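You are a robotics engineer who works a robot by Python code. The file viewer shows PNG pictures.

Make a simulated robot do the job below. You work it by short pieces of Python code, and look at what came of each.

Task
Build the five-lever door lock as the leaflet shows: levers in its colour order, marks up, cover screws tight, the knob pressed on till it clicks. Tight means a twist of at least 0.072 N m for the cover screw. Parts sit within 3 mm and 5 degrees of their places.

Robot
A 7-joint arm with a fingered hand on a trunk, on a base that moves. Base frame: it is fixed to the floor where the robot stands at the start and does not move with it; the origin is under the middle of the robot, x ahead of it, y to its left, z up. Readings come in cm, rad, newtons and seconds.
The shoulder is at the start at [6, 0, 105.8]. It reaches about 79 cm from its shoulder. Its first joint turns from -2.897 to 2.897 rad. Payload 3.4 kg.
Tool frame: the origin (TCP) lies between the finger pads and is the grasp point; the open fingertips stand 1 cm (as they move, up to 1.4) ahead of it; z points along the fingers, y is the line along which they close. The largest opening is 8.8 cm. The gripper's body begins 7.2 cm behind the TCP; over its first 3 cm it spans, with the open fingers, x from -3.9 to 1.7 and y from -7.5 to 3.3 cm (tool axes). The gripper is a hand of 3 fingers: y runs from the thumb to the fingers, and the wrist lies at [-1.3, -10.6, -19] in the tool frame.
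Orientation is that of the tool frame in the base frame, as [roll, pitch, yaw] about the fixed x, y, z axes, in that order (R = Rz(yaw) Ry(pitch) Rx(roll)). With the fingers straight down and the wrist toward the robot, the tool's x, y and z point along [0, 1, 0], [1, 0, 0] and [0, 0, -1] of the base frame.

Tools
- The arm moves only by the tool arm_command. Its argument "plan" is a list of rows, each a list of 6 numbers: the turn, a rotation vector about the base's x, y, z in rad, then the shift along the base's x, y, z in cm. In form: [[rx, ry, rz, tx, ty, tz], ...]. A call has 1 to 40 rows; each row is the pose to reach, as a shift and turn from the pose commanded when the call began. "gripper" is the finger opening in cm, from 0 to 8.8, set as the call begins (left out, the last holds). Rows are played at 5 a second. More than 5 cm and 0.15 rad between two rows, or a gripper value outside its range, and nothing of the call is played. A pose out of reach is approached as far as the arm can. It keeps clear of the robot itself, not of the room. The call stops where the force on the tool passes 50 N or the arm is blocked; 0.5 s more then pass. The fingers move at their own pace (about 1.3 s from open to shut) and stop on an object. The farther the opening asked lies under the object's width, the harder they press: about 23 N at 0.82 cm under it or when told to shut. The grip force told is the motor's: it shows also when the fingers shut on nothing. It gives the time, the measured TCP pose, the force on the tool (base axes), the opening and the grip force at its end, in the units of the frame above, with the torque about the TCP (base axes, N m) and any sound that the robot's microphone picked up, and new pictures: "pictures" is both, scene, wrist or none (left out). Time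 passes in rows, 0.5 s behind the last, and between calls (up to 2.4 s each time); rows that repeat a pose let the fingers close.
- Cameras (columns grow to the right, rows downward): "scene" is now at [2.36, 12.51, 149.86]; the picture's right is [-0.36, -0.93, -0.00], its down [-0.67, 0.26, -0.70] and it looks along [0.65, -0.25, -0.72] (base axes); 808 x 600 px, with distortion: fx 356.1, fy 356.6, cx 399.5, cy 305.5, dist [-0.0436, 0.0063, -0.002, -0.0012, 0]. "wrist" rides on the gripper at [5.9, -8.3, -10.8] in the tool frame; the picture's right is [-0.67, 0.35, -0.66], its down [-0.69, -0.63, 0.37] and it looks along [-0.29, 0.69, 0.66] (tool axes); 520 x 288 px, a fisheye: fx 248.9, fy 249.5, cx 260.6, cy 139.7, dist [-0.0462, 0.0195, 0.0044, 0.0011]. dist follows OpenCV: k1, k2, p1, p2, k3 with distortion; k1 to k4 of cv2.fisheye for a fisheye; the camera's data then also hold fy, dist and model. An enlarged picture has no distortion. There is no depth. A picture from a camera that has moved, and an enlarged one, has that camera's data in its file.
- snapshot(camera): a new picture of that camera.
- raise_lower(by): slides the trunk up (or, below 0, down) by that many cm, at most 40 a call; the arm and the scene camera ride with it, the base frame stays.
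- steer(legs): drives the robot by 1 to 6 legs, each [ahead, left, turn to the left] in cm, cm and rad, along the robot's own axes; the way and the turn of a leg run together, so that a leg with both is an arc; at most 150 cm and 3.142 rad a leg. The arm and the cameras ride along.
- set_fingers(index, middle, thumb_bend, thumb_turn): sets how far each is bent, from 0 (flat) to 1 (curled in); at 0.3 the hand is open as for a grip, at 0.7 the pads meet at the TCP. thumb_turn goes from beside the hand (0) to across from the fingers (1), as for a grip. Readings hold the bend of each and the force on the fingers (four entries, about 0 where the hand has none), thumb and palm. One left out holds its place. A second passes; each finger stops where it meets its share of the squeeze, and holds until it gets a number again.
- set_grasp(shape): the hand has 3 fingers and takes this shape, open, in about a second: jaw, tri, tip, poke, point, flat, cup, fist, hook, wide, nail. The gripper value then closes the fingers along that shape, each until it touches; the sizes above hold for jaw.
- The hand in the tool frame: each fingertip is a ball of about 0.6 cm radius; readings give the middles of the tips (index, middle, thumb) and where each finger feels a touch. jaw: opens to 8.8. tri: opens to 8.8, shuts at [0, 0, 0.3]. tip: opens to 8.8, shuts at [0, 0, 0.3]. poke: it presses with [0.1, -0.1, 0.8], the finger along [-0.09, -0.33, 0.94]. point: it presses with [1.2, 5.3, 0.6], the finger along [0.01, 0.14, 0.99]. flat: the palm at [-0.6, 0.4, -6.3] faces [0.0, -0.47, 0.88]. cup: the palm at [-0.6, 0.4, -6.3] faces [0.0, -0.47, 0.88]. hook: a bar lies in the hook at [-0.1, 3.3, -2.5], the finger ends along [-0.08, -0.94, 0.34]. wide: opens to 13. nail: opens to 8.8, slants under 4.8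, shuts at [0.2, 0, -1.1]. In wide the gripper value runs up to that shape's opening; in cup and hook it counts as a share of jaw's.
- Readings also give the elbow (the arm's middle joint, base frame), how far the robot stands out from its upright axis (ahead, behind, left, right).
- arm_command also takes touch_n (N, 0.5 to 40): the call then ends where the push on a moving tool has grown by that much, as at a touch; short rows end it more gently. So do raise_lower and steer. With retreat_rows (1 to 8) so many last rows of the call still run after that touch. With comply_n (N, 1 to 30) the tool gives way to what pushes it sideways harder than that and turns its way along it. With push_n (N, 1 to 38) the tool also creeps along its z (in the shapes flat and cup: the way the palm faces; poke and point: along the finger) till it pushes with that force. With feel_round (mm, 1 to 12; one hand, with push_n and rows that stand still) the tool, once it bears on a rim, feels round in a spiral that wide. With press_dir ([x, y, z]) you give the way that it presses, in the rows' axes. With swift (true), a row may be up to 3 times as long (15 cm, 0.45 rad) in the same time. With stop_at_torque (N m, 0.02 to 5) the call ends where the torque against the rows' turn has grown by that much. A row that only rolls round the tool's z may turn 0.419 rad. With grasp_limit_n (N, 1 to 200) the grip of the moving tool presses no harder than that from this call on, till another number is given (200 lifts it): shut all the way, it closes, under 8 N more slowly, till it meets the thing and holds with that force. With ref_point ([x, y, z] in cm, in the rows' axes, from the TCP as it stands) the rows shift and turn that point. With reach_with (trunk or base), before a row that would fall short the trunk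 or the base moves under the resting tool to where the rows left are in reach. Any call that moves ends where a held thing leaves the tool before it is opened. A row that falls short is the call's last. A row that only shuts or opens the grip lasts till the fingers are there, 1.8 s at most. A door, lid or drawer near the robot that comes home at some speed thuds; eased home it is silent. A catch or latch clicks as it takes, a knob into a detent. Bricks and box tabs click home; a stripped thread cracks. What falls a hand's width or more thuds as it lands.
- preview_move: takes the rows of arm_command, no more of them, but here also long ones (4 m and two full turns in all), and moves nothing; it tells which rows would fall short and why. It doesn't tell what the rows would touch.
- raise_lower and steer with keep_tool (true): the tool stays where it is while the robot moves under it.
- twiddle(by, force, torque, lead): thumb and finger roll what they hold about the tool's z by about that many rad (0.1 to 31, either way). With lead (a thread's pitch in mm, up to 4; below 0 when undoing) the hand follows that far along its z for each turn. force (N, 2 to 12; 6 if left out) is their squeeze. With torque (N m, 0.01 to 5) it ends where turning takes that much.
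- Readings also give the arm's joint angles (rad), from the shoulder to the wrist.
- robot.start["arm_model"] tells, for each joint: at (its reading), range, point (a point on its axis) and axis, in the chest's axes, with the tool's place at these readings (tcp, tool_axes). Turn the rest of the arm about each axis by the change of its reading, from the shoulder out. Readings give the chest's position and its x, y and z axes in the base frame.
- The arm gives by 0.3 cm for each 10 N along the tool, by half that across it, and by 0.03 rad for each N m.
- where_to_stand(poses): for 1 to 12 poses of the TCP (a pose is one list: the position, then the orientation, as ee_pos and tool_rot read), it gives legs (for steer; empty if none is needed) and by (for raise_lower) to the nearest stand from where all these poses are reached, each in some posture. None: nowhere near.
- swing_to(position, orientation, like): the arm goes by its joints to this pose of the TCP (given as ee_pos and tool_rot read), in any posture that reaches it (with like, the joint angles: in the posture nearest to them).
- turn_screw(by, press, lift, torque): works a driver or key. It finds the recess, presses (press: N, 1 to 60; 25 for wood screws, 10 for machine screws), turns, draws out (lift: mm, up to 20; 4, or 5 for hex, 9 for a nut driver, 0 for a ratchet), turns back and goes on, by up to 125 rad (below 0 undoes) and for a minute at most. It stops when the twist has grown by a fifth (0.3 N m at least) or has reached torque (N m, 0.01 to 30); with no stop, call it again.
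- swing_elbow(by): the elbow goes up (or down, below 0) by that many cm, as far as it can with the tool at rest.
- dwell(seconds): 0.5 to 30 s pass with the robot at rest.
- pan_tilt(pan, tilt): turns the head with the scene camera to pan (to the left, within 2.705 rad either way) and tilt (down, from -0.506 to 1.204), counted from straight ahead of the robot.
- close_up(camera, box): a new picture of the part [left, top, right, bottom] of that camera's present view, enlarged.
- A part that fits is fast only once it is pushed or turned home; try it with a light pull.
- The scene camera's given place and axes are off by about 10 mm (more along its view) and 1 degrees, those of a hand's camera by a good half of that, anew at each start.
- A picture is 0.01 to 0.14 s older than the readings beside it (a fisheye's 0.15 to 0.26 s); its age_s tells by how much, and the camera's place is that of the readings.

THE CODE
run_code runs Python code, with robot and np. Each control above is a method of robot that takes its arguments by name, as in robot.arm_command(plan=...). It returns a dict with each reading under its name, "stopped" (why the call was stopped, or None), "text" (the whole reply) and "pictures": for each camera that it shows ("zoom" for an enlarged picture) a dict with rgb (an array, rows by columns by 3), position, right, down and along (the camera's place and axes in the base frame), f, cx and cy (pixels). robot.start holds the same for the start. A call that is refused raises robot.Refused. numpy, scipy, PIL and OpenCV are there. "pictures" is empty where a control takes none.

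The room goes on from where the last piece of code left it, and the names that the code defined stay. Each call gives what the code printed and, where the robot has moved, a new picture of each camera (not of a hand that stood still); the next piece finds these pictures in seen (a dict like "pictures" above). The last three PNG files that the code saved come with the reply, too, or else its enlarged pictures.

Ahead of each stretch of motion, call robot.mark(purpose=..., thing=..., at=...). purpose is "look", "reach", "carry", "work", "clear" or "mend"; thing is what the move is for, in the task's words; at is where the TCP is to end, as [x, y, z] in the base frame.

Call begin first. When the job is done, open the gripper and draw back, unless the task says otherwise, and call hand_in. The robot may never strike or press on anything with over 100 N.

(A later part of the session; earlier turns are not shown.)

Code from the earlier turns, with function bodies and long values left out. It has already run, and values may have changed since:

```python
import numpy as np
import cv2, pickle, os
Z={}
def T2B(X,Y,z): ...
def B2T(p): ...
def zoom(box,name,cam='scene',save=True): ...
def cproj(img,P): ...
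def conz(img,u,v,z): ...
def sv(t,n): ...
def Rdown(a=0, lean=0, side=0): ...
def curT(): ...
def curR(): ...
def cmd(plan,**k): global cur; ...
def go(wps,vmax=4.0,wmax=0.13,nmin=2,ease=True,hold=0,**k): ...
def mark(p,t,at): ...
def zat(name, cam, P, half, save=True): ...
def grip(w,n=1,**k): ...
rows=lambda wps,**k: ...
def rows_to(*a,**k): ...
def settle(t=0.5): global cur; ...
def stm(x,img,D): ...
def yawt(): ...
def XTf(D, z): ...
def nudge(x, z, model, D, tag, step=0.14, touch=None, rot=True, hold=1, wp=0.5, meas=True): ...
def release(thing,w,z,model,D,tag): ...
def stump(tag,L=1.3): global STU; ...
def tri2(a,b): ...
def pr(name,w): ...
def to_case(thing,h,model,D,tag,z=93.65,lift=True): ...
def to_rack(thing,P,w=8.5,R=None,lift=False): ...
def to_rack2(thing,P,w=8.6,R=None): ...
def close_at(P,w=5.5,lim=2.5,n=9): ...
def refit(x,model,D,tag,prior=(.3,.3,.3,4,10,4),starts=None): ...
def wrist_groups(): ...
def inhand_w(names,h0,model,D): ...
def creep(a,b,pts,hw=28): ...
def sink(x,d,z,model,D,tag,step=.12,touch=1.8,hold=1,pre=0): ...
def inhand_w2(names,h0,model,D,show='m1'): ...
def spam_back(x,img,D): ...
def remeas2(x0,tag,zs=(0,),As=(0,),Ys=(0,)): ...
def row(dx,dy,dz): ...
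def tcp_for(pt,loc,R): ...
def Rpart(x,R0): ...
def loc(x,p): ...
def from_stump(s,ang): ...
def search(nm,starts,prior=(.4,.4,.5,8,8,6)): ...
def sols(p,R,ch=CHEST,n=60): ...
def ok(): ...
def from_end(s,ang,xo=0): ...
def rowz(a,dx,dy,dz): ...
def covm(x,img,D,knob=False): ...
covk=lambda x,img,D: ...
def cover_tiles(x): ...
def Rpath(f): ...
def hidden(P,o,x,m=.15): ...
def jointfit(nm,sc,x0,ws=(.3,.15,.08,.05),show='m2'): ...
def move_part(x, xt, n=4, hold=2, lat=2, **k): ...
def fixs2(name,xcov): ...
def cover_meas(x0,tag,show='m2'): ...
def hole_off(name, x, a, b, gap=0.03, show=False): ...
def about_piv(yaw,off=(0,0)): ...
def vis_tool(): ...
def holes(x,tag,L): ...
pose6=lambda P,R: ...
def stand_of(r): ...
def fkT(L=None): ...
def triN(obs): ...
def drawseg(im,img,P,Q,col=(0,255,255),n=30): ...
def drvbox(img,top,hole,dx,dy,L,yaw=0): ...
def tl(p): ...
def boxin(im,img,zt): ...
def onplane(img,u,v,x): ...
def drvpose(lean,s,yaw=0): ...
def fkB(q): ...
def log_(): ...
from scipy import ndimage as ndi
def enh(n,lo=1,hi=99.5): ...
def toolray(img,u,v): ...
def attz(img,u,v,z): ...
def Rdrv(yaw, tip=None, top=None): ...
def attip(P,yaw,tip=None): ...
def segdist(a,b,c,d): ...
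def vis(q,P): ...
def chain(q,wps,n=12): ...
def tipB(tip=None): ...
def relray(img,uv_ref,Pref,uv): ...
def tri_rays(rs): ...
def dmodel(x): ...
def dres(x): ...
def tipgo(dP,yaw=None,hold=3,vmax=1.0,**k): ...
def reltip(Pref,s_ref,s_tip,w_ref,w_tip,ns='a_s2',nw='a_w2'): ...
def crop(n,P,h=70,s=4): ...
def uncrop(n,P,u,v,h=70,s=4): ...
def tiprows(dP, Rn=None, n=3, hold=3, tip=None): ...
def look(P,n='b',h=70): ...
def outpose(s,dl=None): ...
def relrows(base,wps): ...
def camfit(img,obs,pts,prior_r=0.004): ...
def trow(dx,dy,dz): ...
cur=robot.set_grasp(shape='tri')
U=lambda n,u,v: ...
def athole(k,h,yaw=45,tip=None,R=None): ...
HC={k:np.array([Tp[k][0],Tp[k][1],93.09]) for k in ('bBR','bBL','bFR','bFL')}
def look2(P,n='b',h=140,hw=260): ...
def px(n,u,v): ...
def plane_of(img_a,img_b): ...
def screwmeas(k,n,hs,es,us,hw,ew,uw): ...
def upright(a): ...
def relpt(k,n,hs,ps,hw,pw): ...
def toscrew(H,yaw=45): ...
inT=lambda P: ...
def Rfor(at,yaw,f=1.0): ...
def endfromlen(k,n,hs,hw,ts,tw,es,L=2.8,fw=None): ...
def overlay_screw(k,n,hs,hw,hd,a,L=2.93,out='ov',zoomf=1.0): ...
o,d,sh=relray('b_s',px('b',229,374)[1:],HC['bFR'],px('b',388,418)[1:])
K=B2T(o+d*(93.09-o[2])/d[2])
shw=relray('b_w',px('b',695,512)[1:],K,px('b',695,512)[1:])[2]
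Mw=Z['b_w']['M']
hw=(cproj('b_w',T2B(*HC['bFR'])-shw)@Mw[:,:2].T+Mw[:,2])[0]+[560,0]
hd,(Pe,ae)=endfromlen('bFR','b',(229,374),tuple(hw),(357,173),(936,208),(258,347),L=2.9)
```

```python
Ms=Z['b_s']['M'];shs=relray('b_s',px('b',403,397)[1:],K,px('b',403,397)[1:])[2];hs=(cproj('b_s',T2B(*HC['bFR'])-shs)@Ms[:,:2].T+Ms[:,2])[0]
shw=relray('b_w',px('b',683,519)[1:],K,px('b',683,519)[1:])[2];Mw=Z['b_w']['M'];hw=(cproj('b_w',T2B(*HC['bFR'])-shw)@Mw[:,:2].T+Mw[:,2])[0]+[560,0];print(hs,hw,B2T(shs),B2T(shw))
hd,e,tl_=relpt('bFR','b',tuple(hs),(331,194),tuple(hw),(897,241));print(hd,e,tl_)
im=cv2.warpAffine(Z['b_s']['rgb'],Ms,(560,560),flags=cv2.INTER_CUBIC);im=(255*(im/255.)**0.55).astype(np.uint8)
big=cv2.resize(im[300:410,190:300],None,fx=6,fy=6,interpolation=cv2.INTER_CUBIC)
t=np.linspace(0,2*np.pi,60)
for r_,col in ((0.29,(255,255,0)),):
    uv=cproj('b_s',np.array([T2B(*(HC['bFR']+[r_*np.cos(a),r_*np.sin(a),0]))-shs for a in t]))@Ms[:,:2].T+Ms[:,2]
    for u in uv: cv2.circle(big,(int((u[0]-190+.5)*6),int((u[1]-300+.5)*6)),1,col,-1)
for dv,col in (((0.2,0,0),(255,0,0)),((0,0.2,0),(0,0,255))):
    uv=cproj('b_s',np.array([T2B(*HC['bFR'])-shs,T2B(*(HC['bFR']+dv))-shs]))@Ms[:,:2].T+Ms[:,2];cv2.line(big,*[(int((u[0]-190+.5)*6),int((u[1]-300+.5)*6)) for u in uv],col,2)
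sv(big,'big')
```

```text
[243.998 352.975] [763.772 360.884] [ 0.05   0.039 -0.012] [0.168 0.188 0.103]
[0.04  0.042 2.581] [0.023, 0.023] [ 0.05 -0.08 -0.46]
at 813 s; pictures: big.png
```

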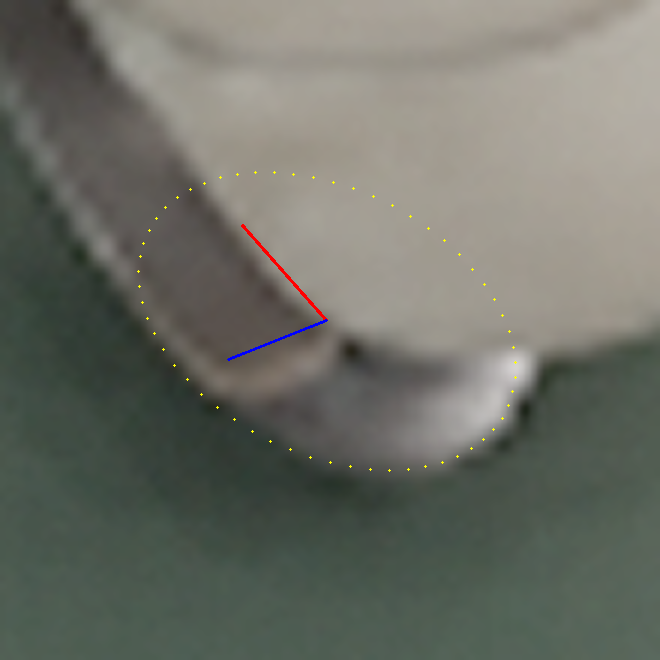

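```python
mark('mend','cover screw',curT()+[0.15,0,-0.8])
cmd([row(0,0,0.2),row(0.03,0,0.36),row(0.15,0,0.36),row(0.15,0,0.2),row(0.15,0,0.0),row(0.15,0,-0.2),row(0.15,0,-0.2)]);ok()
look2(HC['bFR']+[0,0,1.2],h=190);print(fkT())
```

```text
t 814.3 T [ 49.359 -22.778  94.86 ] yaw 46.54 tilt [-13.62   8.37] F [ 0.6  0.1 -0.1] w 0.03 g 0.7 stop None
   q [1.323, 0.995, 0.302, 1.019, 0.211, 1.6, -1.871] elbow [ 33.5  -7.8 122.6] chest z 111.04 tips [[0.72, 0.56, 0.24], [-0.66, 0.5, 0.37], [0.01, -0.77, 0.27]] ff [0.1, 0.3, 0.1, 0.0, 0.0, 0.0]
    joints allow a turn about the tool's z of: [4.189, -0.349]
[ 49.314 -22.924  94.83 ]
at 814 s; pictures: scene, wrist, b.png
```

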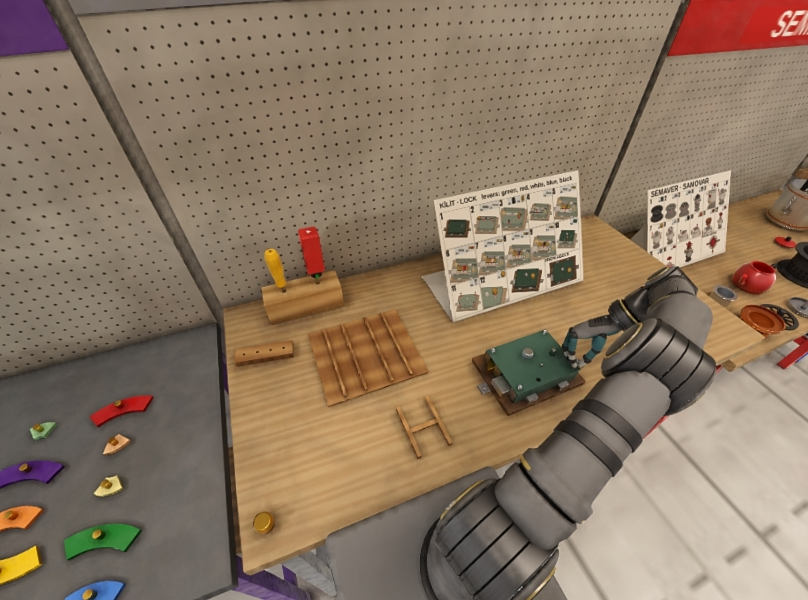

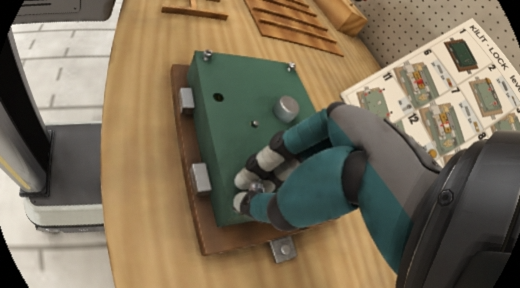

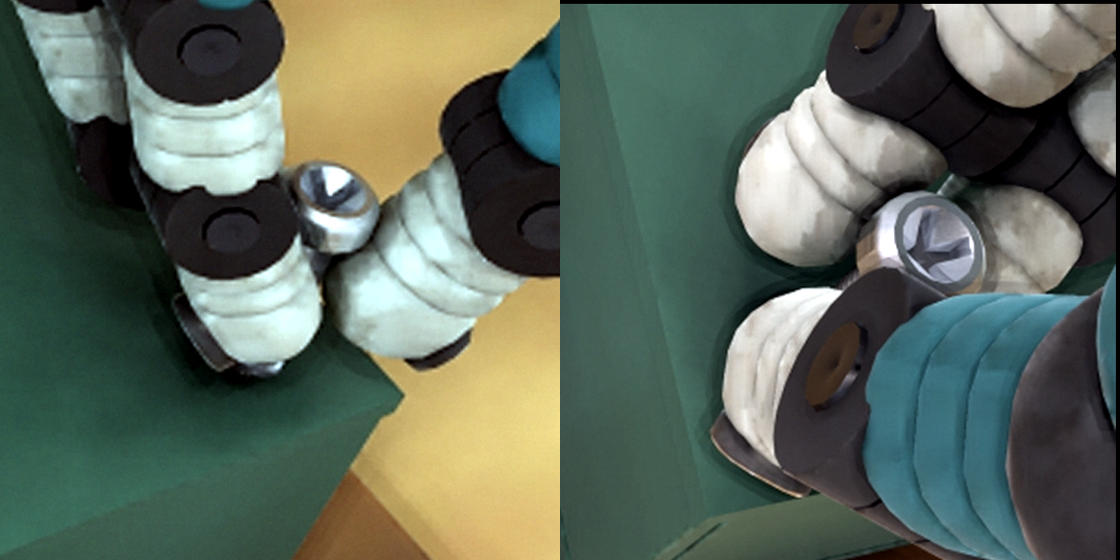

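```python
cmd([row(0,0,0.25),row(0,0.03,0.5),row(0.0,0.12,0.62),row(0.0,0.2,0.62),row(0.0,0.2,0.62),row(0.0,0.2,0.62)]);ok()
look2(HC['bFR']+[0,0,1.2],h=190);print(fkT())
def holezoom(k,n='b',sh=None):
    Ms=Z[n+'_s']['M'];sh=shs if sh is None else sh
    im=cv2.warpAffine(Z[n+'_s']['rgb'],Ms,(560,560),flags=cv2.INTER_CUBIC);im=(255*(im/255.)**0.55).astype(np.uint8)
    f=lambda P:cproj(n+'_s',np.array([T2B(*p)-sh for p in P]))@Ms[:,:2].T+Ms[:,2]
    c=f([HC[k]])[0].astype(int)-55;big=cv2.resize(im[c[1]:c[1]+110,c[0]:c[0]+110],None,fx=6,fy=6,interpolation=cv2.INTER_CUBIC);g=lambda u:(int((u[0]-c[0]+.5)*6),int((u[1]-c[1]+.5)*6))
    for u in f([HC[k]+[.29*np.cos(a),.29*np.sin(a),0] for a in np.linspace(0,6.28,60)]): cv2.circle(big,g(u),1,(255,255,0),-1)
    for dv,col in (((0.2,0,0),(255,0,0)),((0,0.2,0),(0,0,255))): cv2.line(big,*[g(u) for u in f([HC[k],HC[k]+dv])],col,2)
    sv(big,'big')
holezoom('bFR')
```

```text
t 815.2 T [ 49.387 -22.977  95.06 ] yaw 46.54 tilt [-13.62   8.37] F [ 0.2 -0.4 -0.2] w 0.21 g 0.1 stop stopped in row 3: the held thing left the tool; the commanded pose is now the measured one
   q [1.323, 0.993, 0.302, 1.016, 0.213, 1.606, -1.869] elbow [ 33.5  -7.8 122.6] chest z 111.04 tips [[0.64, 0.7, 0.29], [-0.67, 0.73, 0.33], [0.01, -0.77, 0.27]] ff [0.0, 0.1, 0.1, 0.0, 0.0, 0.1]
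    joints allow a turn about the tool's z of: [4.189, -0.349] | stopped in row 3: the held thing left the tool; the commanded pose is now the measured one
Traceback (most recent call last):
  File "code448", line 1, in <module>
    cmd([row(0,0,0.25),row(0,0.03,0.5),row(0.0,0.12,0.62),row(0.0,0.2,0.62),row(0.0,0.2,0.62),row(0.0,0.2,0.62)]);ok()
                                                                                                                  ~~^^
  File "code287", line 2, in ok
    if cur['stopped']: raise RuntimeError('stopped: '+cur['stopped'])
                       ^^^^^^^^^^^^^^^^^^^^^^^^^^^^^^^^^^^^^^^^^^^^^^
RuntimeError: stopped: stopped in row 3: the held thing left the tool; the commanded pose is now the measured one
at 815 s; pictures: scene, wrist
```

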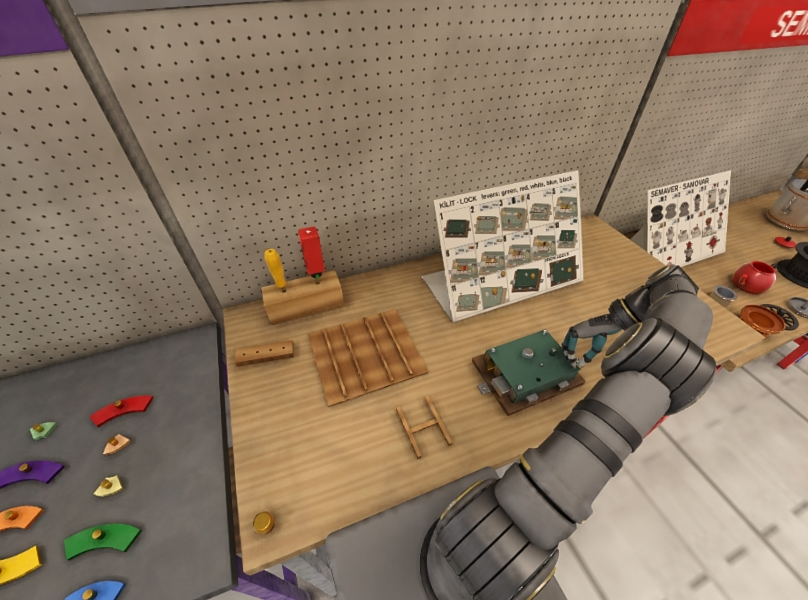

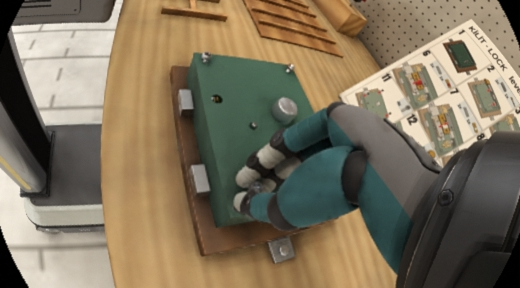

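```python
look2(HC['bFR']+[0,0,1.2],h=190);print(fkT())
def holezoom(k,n='b',sh=None):
    Ms=Z[n+'_s']['M'];sh=shs if sh is None else sh
    im=cv2.warpAffine(Z[n+'_s']['rgb'],Ms,(560,560),flags=cv2.INTER_CUBIC);im=(255*(im/255.)**0.55).astype(np.uint8)
    f=lambda P:cproj(n+'_s',np.array([T2B(*p)-sh for p in P]))@Ms[:,:2].T+Ms[:,2]
    c=f([HC[k]])[0].astype(int)-55;big=cv2.resize(im[c[1]:c[1]+110,c[0]:c[0]+110],None,fx=6,fy=6,interpolation=cv2.INTER_CUBIC);g=lambda u:(int((u[0]-c[0]+.5)*6),int((u[1]-c[1]+.5)*6))
    for u in f([HC[k]+[.29*np.cos(a),.29*np.sin(a),0] for a in np.linspace(0,6.28,60)]): cv2.circle(big,g(u),1,(255,255,0),-1)
    for dv,col in (((0.2,0,0),(255,0,0)),((0,0.2,0),(0,0,255))): cv2.line(big,*[g(u) for u in f([HC[k],HC[k]+dv])],col,2)
    sv(big,'big')
holezoom('bFR')
```

```text
[ 49.319 -22.921  95.044]
at 815 s; pictures: b.png, big.png
```

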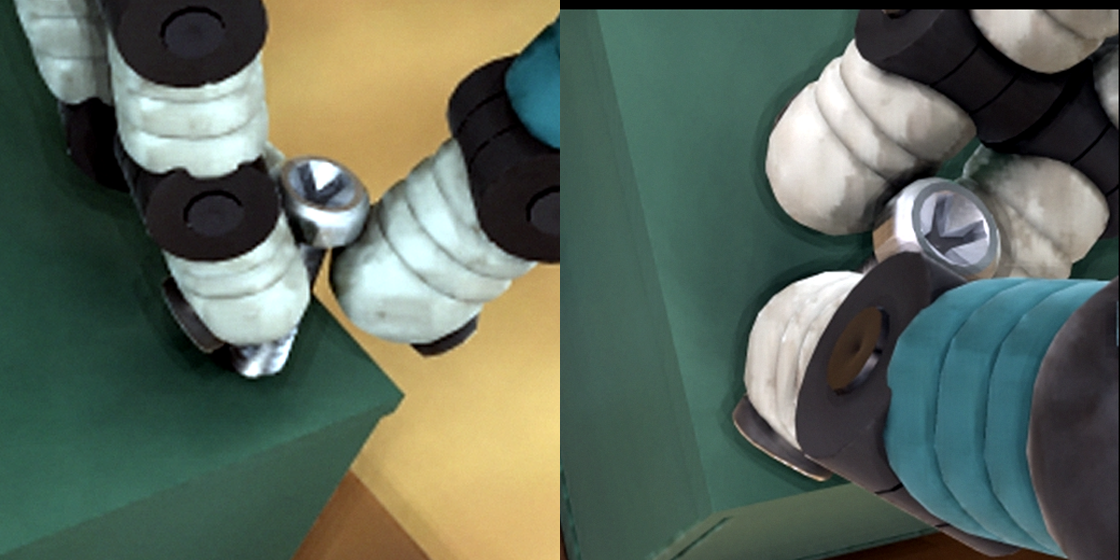

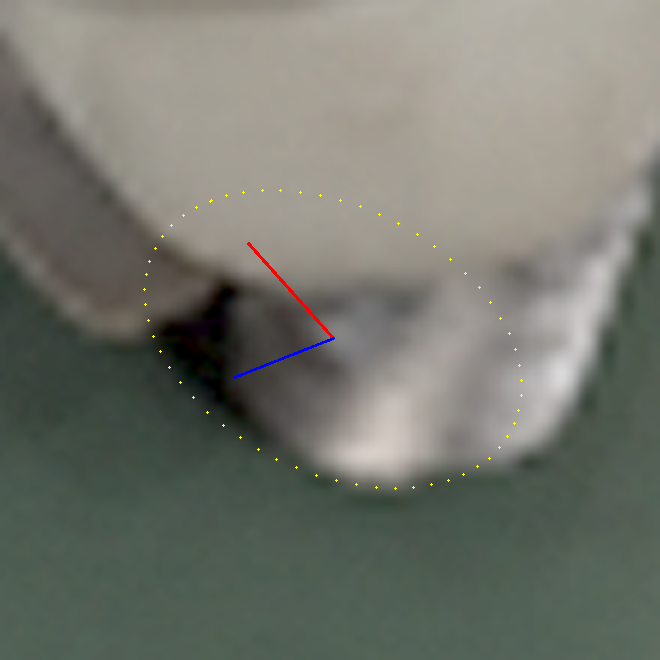

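```python
def refs(k,cs,cw,n='b'):
    global shs,shw
    Ms=Z[n+'_s']['M'];shs=relray(n+'_s',px(n,*cs)[1:],K,px(n,*cs)[1:])[2];hs=(cproj(n+'_s',T2B(*HC[k])-shs)@Ms[:,:2].T+Ms[:,2])[0]
    shw=relray(n+'_w',px(n,*cw)[1:],K,px(n,*cw)[1:])[2];Mw=Z[n+'_w']['M'];hw=(cproj(n+'_w',T2B(*HC[k])-shw)@Mw[:,:2].T+Mw[:,2])[0]+[560,0];print(B2T(shs).round(2),B2T(shw).round(2))
    return tuple(hs),tuple(hw)
hs,hw=refs('bFR',(403,397),(712,511));hd,e,tl_=relpt('bFR','b',hs,(324,182),hw,(957,228));print(hd,e,tl_)
print('seat in bench rel hole',tipB(np.array([0,0.115,-0.52]))+B2T(shw)-HC['bFR'])
o,d,_=relray('b_s',px('b',*hs)[1:],HC['bFR'],px('b',257,357)[1:]);print('shank at mouth',B2T(o+d*(93.09-o[2])/d[2])-HC['bFR'])
```

```text
[ 0.05  0.04 -0.01] [-0.06  0.17  0.01]
[0.21  0.011 2.613] [0.022, 0.022] [ 0.1   0.3  -0.64]
seat in bench rel hole [ 0.135 -0.173  2.472]
shank at mouth [-0.085 -0.086  0.   ]
at 815 s; pictures: none, as the robot has not moved
```

```python
seat=np.array([0,0.115,-0.52]);ae=np.array([-0.33,-0.11,-2.9]);ae/=np.linalg.norm(ae);Rn=upright(ae)
r1=[row(0.06,0.16,0.05),row(0.07,0.18,0.33)]
r2=tiprows((-0.15,0.03,0.0),Rn,n=3,hold=3,tip=seat);r2=[[*r[:3],*(np.array(r[3:])+r1[-1][3:])] for r in r2]
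cmd(r1+[[float(v) for v in r] for r in r2]);ok()
look2(HC['bFR']+[0,0,1.2],h=190);holezoom('bFR');print(fkT())
```

```text
t 817.0 T [ 49.323 -22.632  95.23 ] yaw 48.03 tilt [-7.15 10.48] F [ 0.   0.7 -0.7] w 0.21 g 0.1 stop None
   q [1.388, 0.99, 0.342, 1.049, 0.272, 1.602, -1.946] elbow [ 32.3  -7.9 122.8] chest z 111.04 tips [[0.64, 0.7, 0.29], [-0.67, 0.73, 0.33], [0.01, -0.77, 0.27]] ff [0.1, 0.1, 0.0, 0.0, 0.0, 0.0]
    mean force: [0.32, -0.02, 0.16] | joints allow a turn about the tool's z of: [4.189, -0.524]
[ 49.301 -22.723  95.304]
at 817 s; pictures: scene, wrist, b.png, big.png
```

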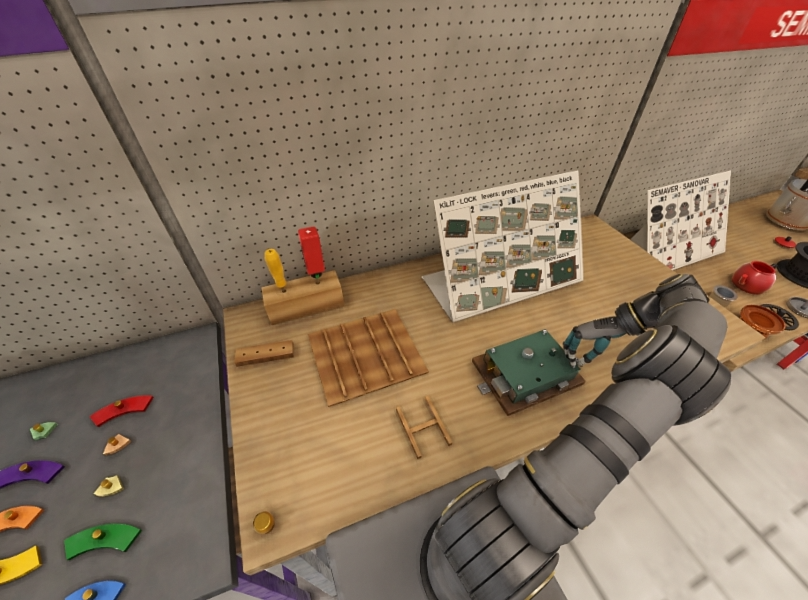

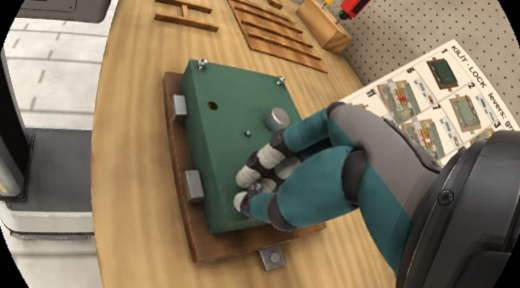

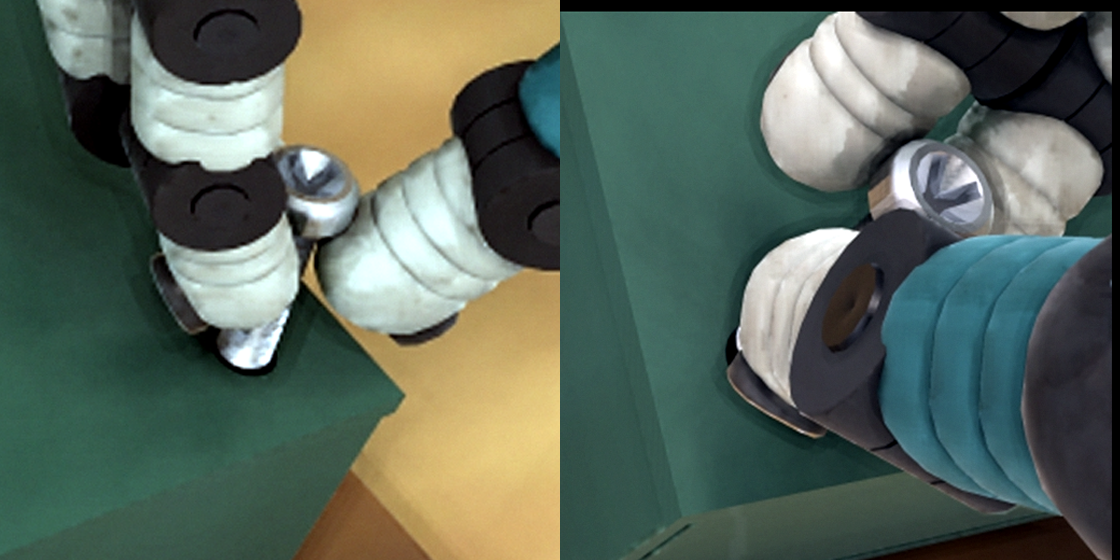

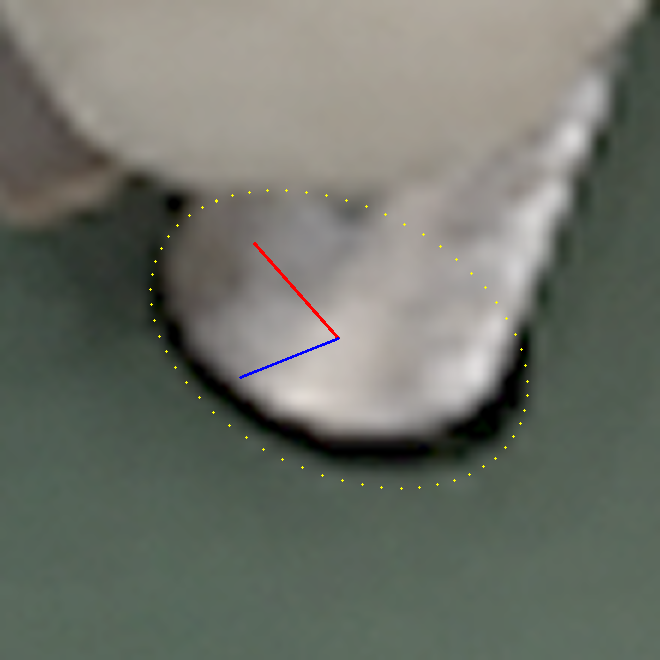

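```python
mark('carry','cover screw',curT()+[0,0,-1.1])
cmd([row(0,0,z) for z in (-0.15,-0.33,-0.52,-0.7,-0.7)])
look2(HC['bFR']+[0,0,1.2],h=190);print(fkT())
```

```text
t 818.4 T [ 49.273 -22.593  94.49 ] yaw 48.03 tilt [-7.23 10.55] F [-0.1 -0.3 -0.8] w 0.21 g 0.1 stop None
   q [1.388, 1.0, 0.339, 1.056, 0.271, 1.587, -1.955] elbow [ 32.5  -8.3 122.5] chest z 111.04 tips [[0.64, 0.7, 0.29], [-0.67, 0.73, 0.33], [0.01, -0.77, 0.27]] ff [0.0, 0.0, 0.0, 0.0, 0.0, 0.0]
    joints allow a turn about the tool's z of: [4.363, -0.524]
[ 49.269 -22.682  94.564]
at 819 s; pictures: scene, wrist, b.png
```

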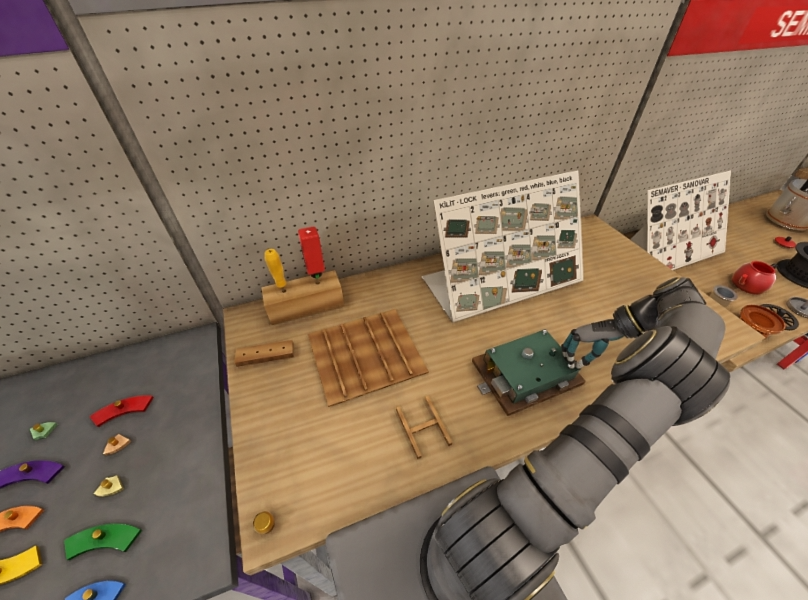

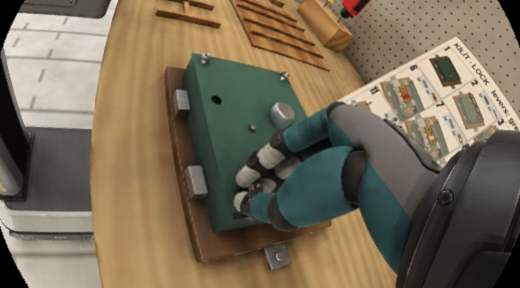

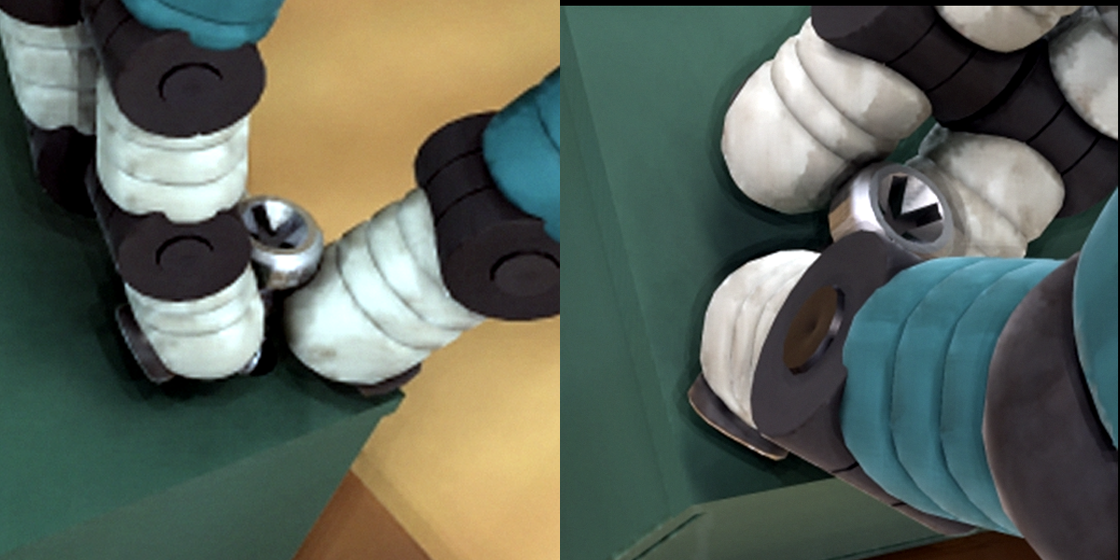

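```python
mark('clear','cover screw',curT()+[0,0,3])
cmd([row(0,-0.03,-0.12)],gripper=2.0,grasp_limit_n=200);settle(0.5)
look2(HC['bFR']+[0,0,0.8],h=190)
```

```text
t 819.3 T [ 49.536 -22.745  94.49 ] yaw 48.03 tilt [-7.15 10.48] F [-0.   0.1 -0.4] w 1.86 g 0.0 stop None
   q [1.386, 1.005, 0.339, 1.049, 0.271, 1.587, -1.955] elbow [ 32.2  -8.3 122.4] chest z 111.04 tips [[0.72, 1.57, 0.22], [-0.72, 1.59, 0.35], [0.03, -1.55, 0.29]] ff [0.0, 0.0, 0.0, 0.0, 0.1, 0.0]
    joints allow a turn about the tool's z of: [4.363, -0.524]
t 819.8 T [ 49.534 -22.735  94.49 ] yaw 48.03 tilt [-7.15 10.48] F [0.1 0.1 0.2] w 1.9 g 0.0 stop None
   q [1.386, 1.005, 0.339, 1.049, 0.271, 1.587, -1.955] elbow [ 32.2  -8.3 122.4] chest z 111.04 tips [[0.72, 1.57, 0.22], [-0.72, 1.59, 0.35], [0.03, -1.55, 0.29]] ff [0.0, 0.0, 0.0, 0.0, 0.1, 0.1]
    mean force: [0.14, 0.12, 0.24]
at 820 s; pictures: scene, wrist, b.png
```

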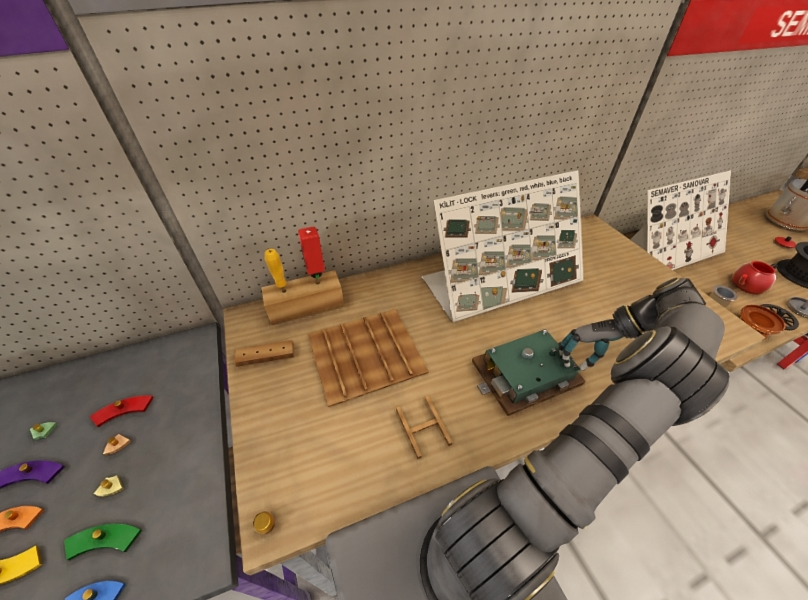

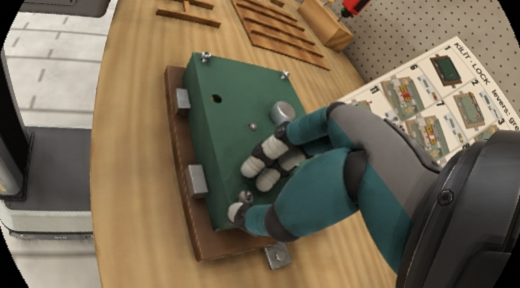

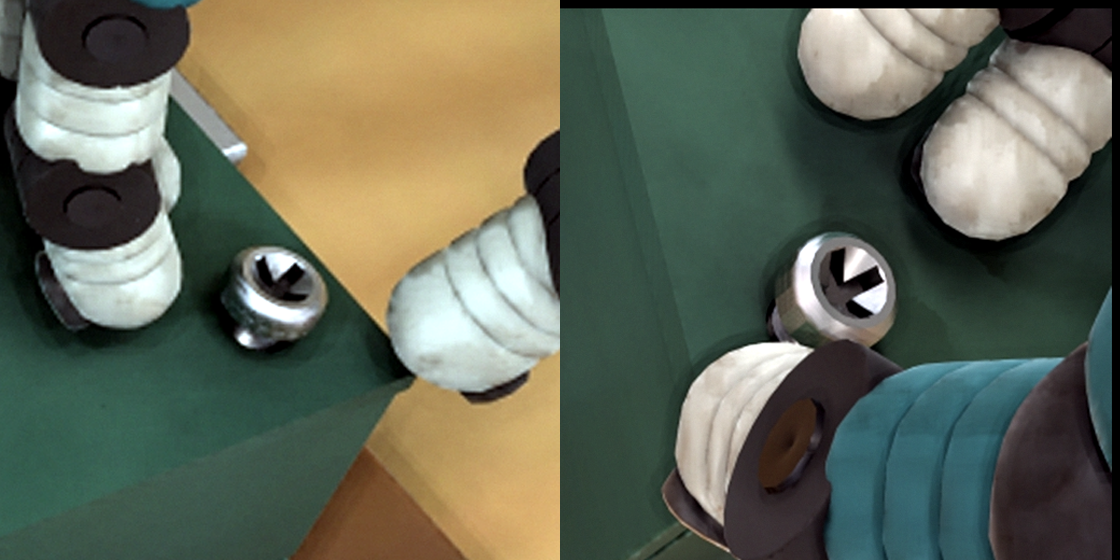

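```python
zat('drv4','scene',(93.8,24,102),67)
g=Z['drv4']['rgb'].astype(int);m=(g[...,1]>150)&(g[...,2]>140)&(g[...,0]>170);lab,n=ndi.label(m)
c=[np.array(ndi.center_of_mass(lab==i+1))[::-1] for i in range(n) if (lab==i+1).sum()>100];print(c,[B2T(conz('drv4',*cc,110.55)) for cc in c],B2T(conz('drv3',413.5,110.5,110.55)))
p=curT();Gp=np.array([93.32,21.88,106.4])
wp=[(p+[0,0,2.5],None),((53,-15,100.5),Rdown(38,0)),((68,4,105),Rdown(18,2)),((88,13,106.6),Rdown(1,2.3)),((93.2,16.8,106.4),Rdown(0,2.1))]
pr('d',wp+[(Gp,Rdown(0,2.2))]+[outpose(s) for s in (2,4,6,8)])
for (q,e) in chain(np.array(cur['joint angles']),wp,n=8): print(q.round(2),round(e,2),fkB(q)[2][3].round(0))
```

```text
[array([429.993, 114.458])] [array([ 93.284,  21.493, 110.55 ])] [ 93.791  21.947 110.55 ]
Traceback (most recent call last):
  File "code454", line 6, in <module>
    pr('d',wp+[(Gp,Rdown(0,2.2))]+[outpose(s) for s in (2,4,6,8)])
    ~~^^^^^^^^^^^^^^^^^^^^^^^^^^^^^^^^^^^^^^^^^^^^^^^^^^^^^^^^^^^^
  File "code149", line 2, in pr
    r=robot.preview_move(plan=rows(w));print(name,r['text'].split('\n')[0][:260])
                              ~~~~^^^
  File "code77", line 7, in <lambda>
    rows=lambda wps,**k:[[float(x) for x in np.r_[Rot.from_matrix(R@curR().T).as_rotvec(),T2B(*p)-cur['ee_pos']]] for p,R in wps]
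                                                                  ~^~~~~~~~~
ValueError: matmul: Input operand 0 does not have enough dimensions (has 0, gufunc core with signature (n?,k),(k,m?)->(n?,m?) requires 1)
at 820 s; pictures: drv4.png
```

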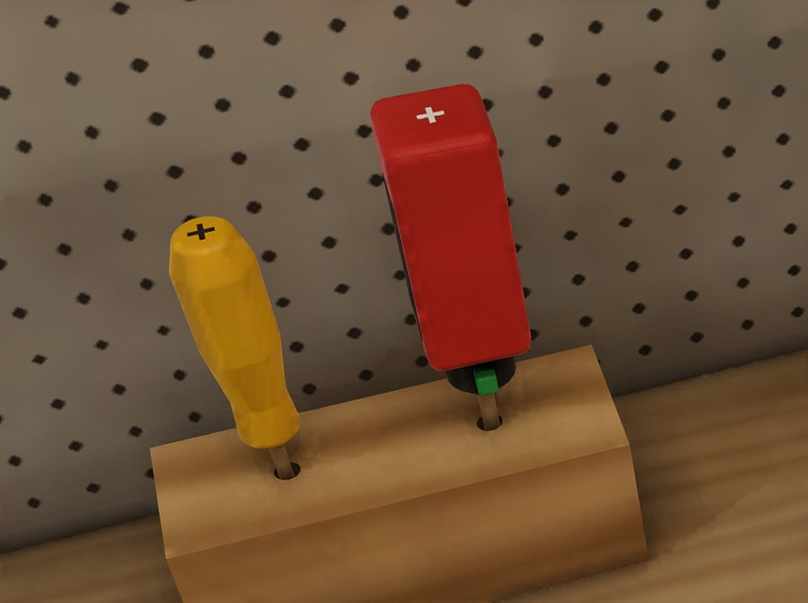

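```python
p=curT();Gp=np.array([93.4,21.62,106.4]);GR=Rdown(0,2.0,1.1);print(B2T(GR[:,2]))
wp=[(p+[0,0,2.5],curR()),((53,-15,100.5),Rdown(38,0)),((68,4,105),Rdown(18,2)),((88,12.8,106.6),Rdown(1,2.3,1)),((93.3,16.5,106.4),GR)]
pr('d',wp+[(Gp,GR)]+[outpose(s) for s in (2,4,6,8)])
for (q,e) in chain(np.array(cur['joint angles']),wp,n=8): print(q.round(2),round(e,2),fkB(q)[2][3].round(0))
rr=rows_to(wp,4.0,0.13,2,True);print(len(rr),robot.preview_move(plan=rr)['text'][:200])
```

```text
[ 0.035  0.019 -0.999]
d every row is in reach
[ 1.39  0.97  0.35  1.04  0.28  1.63 -1.93] 0.0 [ 32.  -8. 123.]
[ 1.47  0.45  0.45  1.73  0.49  1.15 -1.96] 0.0 [ 30.   1. 133.]
[ 1.11  0.13  0.68  2.01  0.67  0.62 -1.24] 0.0 [ 31.  10. 137.]
[ 0.19  0.69  0.19  1.13 -0.07  0.65 -0.05] 0.0 [ 46.  12. 129.]
[ 0.04  1.04  0.14  0.53 -0.12  0.9   0.04] 0.0 [ 51.  14. 121.]
21 every row is in reach
fingertips at the last pose, as now bent (base frame): [[96.1, -5.6, 106.1], [95.8, -6.9, 106.1], [92.8, -5.5, 106.0]]
at 820 s; pictures: scene, wrist
```

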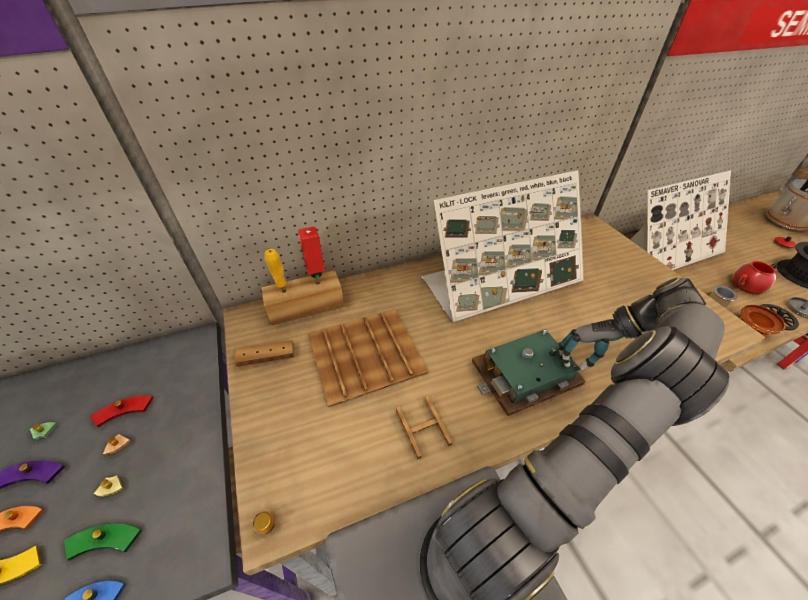

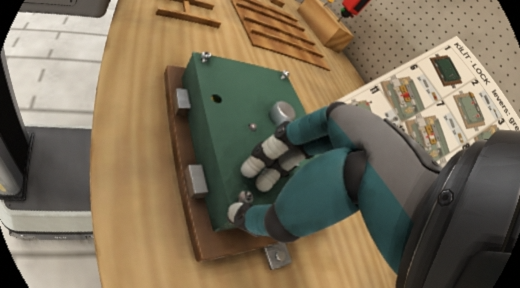

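```python
mark('reach','electric screwdriver',Gp)
wp[0]=(p+[0,0,3.5],curR())
go(wp,vmax=4.0,gripper=7.6,hold=1);ok()
pr('in',[(Gp,GR)])
go([(Gp,GR)],vmax=1.2,touch_n=2.0,hold=2);ok()
zoom([140,40,380,288],'w_drv3','wrist');print(attz('w_drv3',337,239,-4.13))
```

```text
t 825.3 T [ 93.177  16.652 106.29 ] yaw -0.10 tilt [1.93 1.2 ] F [ 0.3 -0.7  0. ] w 7.77 g 0.2 stop None
   q [0.051, 1.014, 0.178, 0.576, -0.162, 0.878, 0.052] elbow [ 50.9  14.1 122.3] chest z 110.99 tips [[0.69, 4.44, 0.33], [-0.71, 4.42, 0.38], [-0.05, -4.51, 0.28]] ff [0.0, 0.0, 0.0, 0.0, 0.0, 0.1]
    joints allow a turn about the tool's z of: [0.349, -0.175]
in every row is in reach
t 828.0 T [ 93.301  21.55  106.31 ] yaw -0.10 tilt [1.93 1.2 ] F [-0.1  0.2  0. ] w 7.77 g 0.0 stop None
   q [-0.059, 1.068, 0.14, 0.476, -0.195, 0.927, 0.15] elbow [ 51.1  16.5 120.6] chest z 110.99 tips [[0.69, 4.44, 0.33], [-0.71, 4.42, 0.38], [-0.05, -4.51, 0.28]] ff [0.1, 0.1, 0.1, 0.0, 0.0, 0.1]
    mean force: [0.13, 0.17, 0.08] | joints allow a turn about the tool's z of: [0.175, -0.175]
[ 0.062  0.773 -4.13 ]
at 828 s; pictures: scene, wrist, w_drv3.png
```

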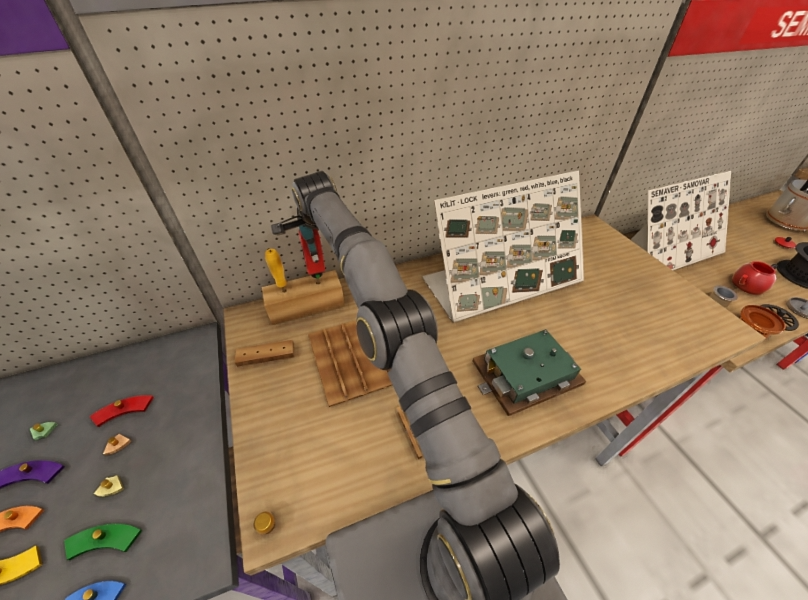

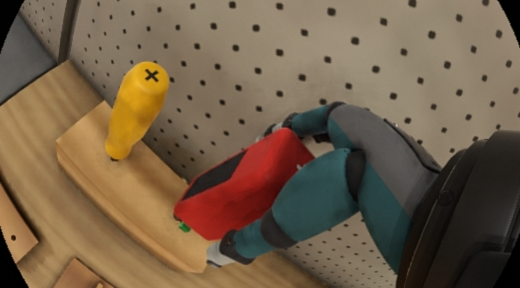

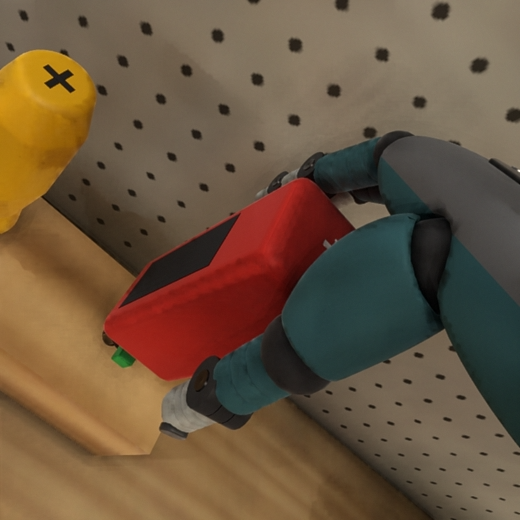

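```python
grip(0,n=1,grasp_limit_n=200);ok()
DRV_HOME=(curT().copy(),curR().copy())
a0=B2T(curR()[:,2]);PH=curT()+a0*11.4;R0=curR().copy()
w=[outpose(s) for s in (0.6,1.5,2.5,3.5,4.5,5.5,6.5,7.5,8.3)]
pr('out',w)
mark('carry','electric screwdriver',w[-1][0])
cmd(rows(w),touch_n=10);ok()
zoom([130,190,190,250],'w_tip6','wrist');sv(enh('w_tip6'),'w_tip6')
```

```text
t 830.7 T [ 93.313  21.584 106.27 ] yaw -0.10 tilt [1.81 1.2 ] F [-0.6  0.4 -0.2] w 3.43 g 23.1 stop None
   q [-0.059, 1.068, 0.14, 0.476, -0.194, 0.925, 0.15] elbow [ 51.1  16.5 120.6] chest z 110.99 tips [[0.68, 2.34, 0.33], [-0.75, 2.37, 0.25], [-0.02, -2.48, 0.3]] ff [11.8, 10.4, 0.0, 0.0, 21.5, 0.0]
    mean force: [0.4, -0.14, -0.05] | touch: [[0.57, 1.95, 0.3], [-0.77, 1.95, 0.26], [0.01, -2.14, 0.21]] | joints allow a turn about the tool's z of: [0.175, -0.175]
out every row is in reach
t 834.8 T [ 91.056  21.425 114.47 ] yaw 0.13 tilt [7.86 0.98] F [-0.1  1.3 -3.2] w 3.08 g 23.3 stop None
   q [-0.04, 0.752, 0.131, 0.803, -0.195, 0.812, 0.178] elbow [ 47.   16.2 128. ] chest z 110.99 tips [[0.77, 2.21, 0.36], [-0.75, 2.37, 0.25], [-0.02, -2.48, 0.3]] ff [12.1, 10.6, 0.0, 0.1, 23.1, 0.0]
    touch: [[0.77, 1.97, 0.46], [-0.71, 2.03, 0.24], [-0.05, -2.25, 0.26]] | joints allow a turn about the tool's z of: [0.524, -0.524]
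at 835 s; pictures: scene, wrist, w_tip6.png
```

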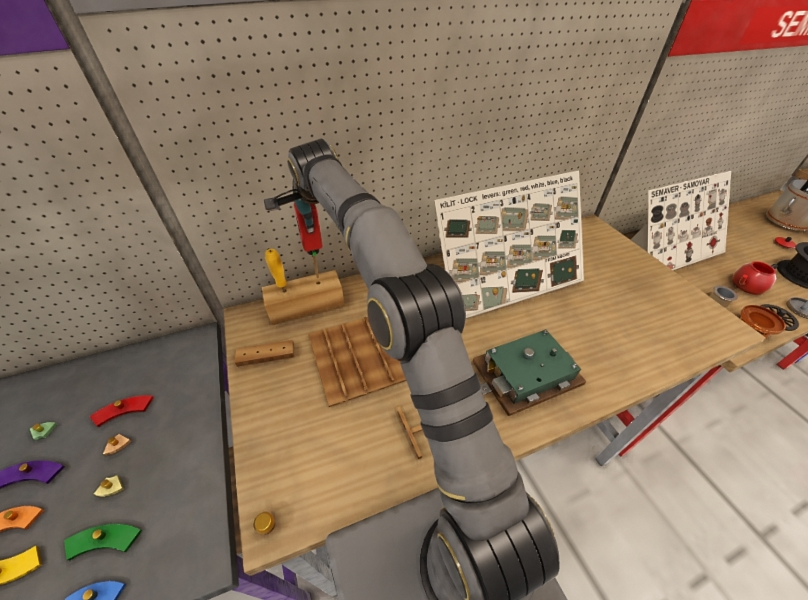

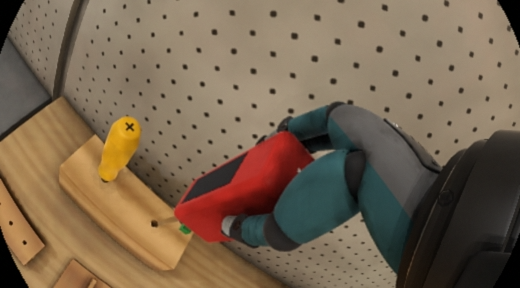

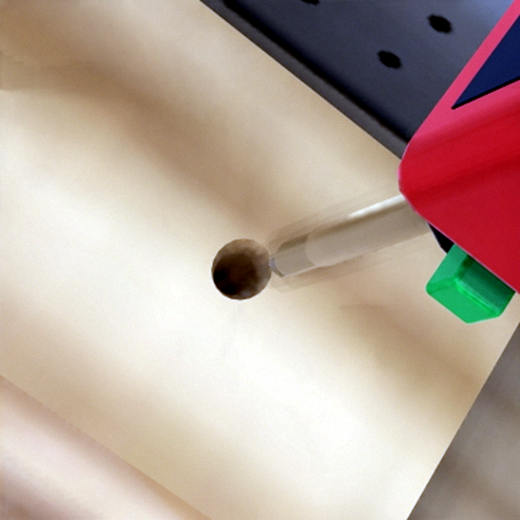

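```python
TIP=attz('w_tip6',270,264,17.65);TOPD=np.array([0.0,-0.09,0.3]);print(TIP)
wp=[attip((87,20,97.6),4),attip((70,3,98.3),18),attip((61,-7,96.8),25),attip(HC['bBL']+[0,0,1.8],25)]
pr('s1',wp)
mark('reach','cover screw',wp[-1][0])
go(wp,vmax=3.5,hold=3);ok();settle(0.6)
look2(HC['bBL']+[0,0,1.2],h=140,hw=140);print(tipB())
```

```text
[-0.003 -0.262 17.65 ]
s1 every row is in reach
t 839.3 T [ 59.356  -8.854 112.74 ] yaw 24.94 tilt [0.33 0.6 ] F [-0.3 -0.1 -3.6] w 3.12 g 22.8 stop None
   q [0.929, 0.126, 0.035, 1.716, 0.681, 1.216, -1.548] elbow [ 31.    9.5 136.6] chest z 111.15 tips [[0.62, 2.26, 0.32], [-0.7, 2.31, 0.3], [0.07, -2.66, 0.29]] ff [11.9, 11.0, 0.0, 0.0, 22.9, 0.1]
    mean force: [0.01, 0.12, -3.2] | touch: [[0.58, 1.99, 0.37], [-0.64, 1.94, 0.33], [0.0, -2.15, 0.24]] | joints allow a turn about the tool's z of: [3.316, -1.396]
t 839.9 T [ 59.424  -8.796 112.57 ] yaw 24.94 tilt [0.33 0.6 ] F [-0.7 -0.1 -3.4] w 3.12 g 23.0 stop None
   q [0.927, 0.126, 0.037, 1.716, 0.681, 1.213, -1.548] elbow [ 31.    9.5 136.6] chest z 111.15 tips [[0.62, 2.26, 0.32], [-0.7, 2.31, 0.3], [0.07, -2.66, 0.29]] ff [11.8, 11.0, 0.1, 0.0, 22.9, 0.0]
    mean force: [-0.44, -0.04, -3.01] | touch: [[0.52, 1.93, 0.23], [-0.67, 1.94, 0.28], [-0.01, -2.12, 0.31]]
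[59.289 -8.726 94.919]
at 840 s; pictures: scene, wrist, b.png
```

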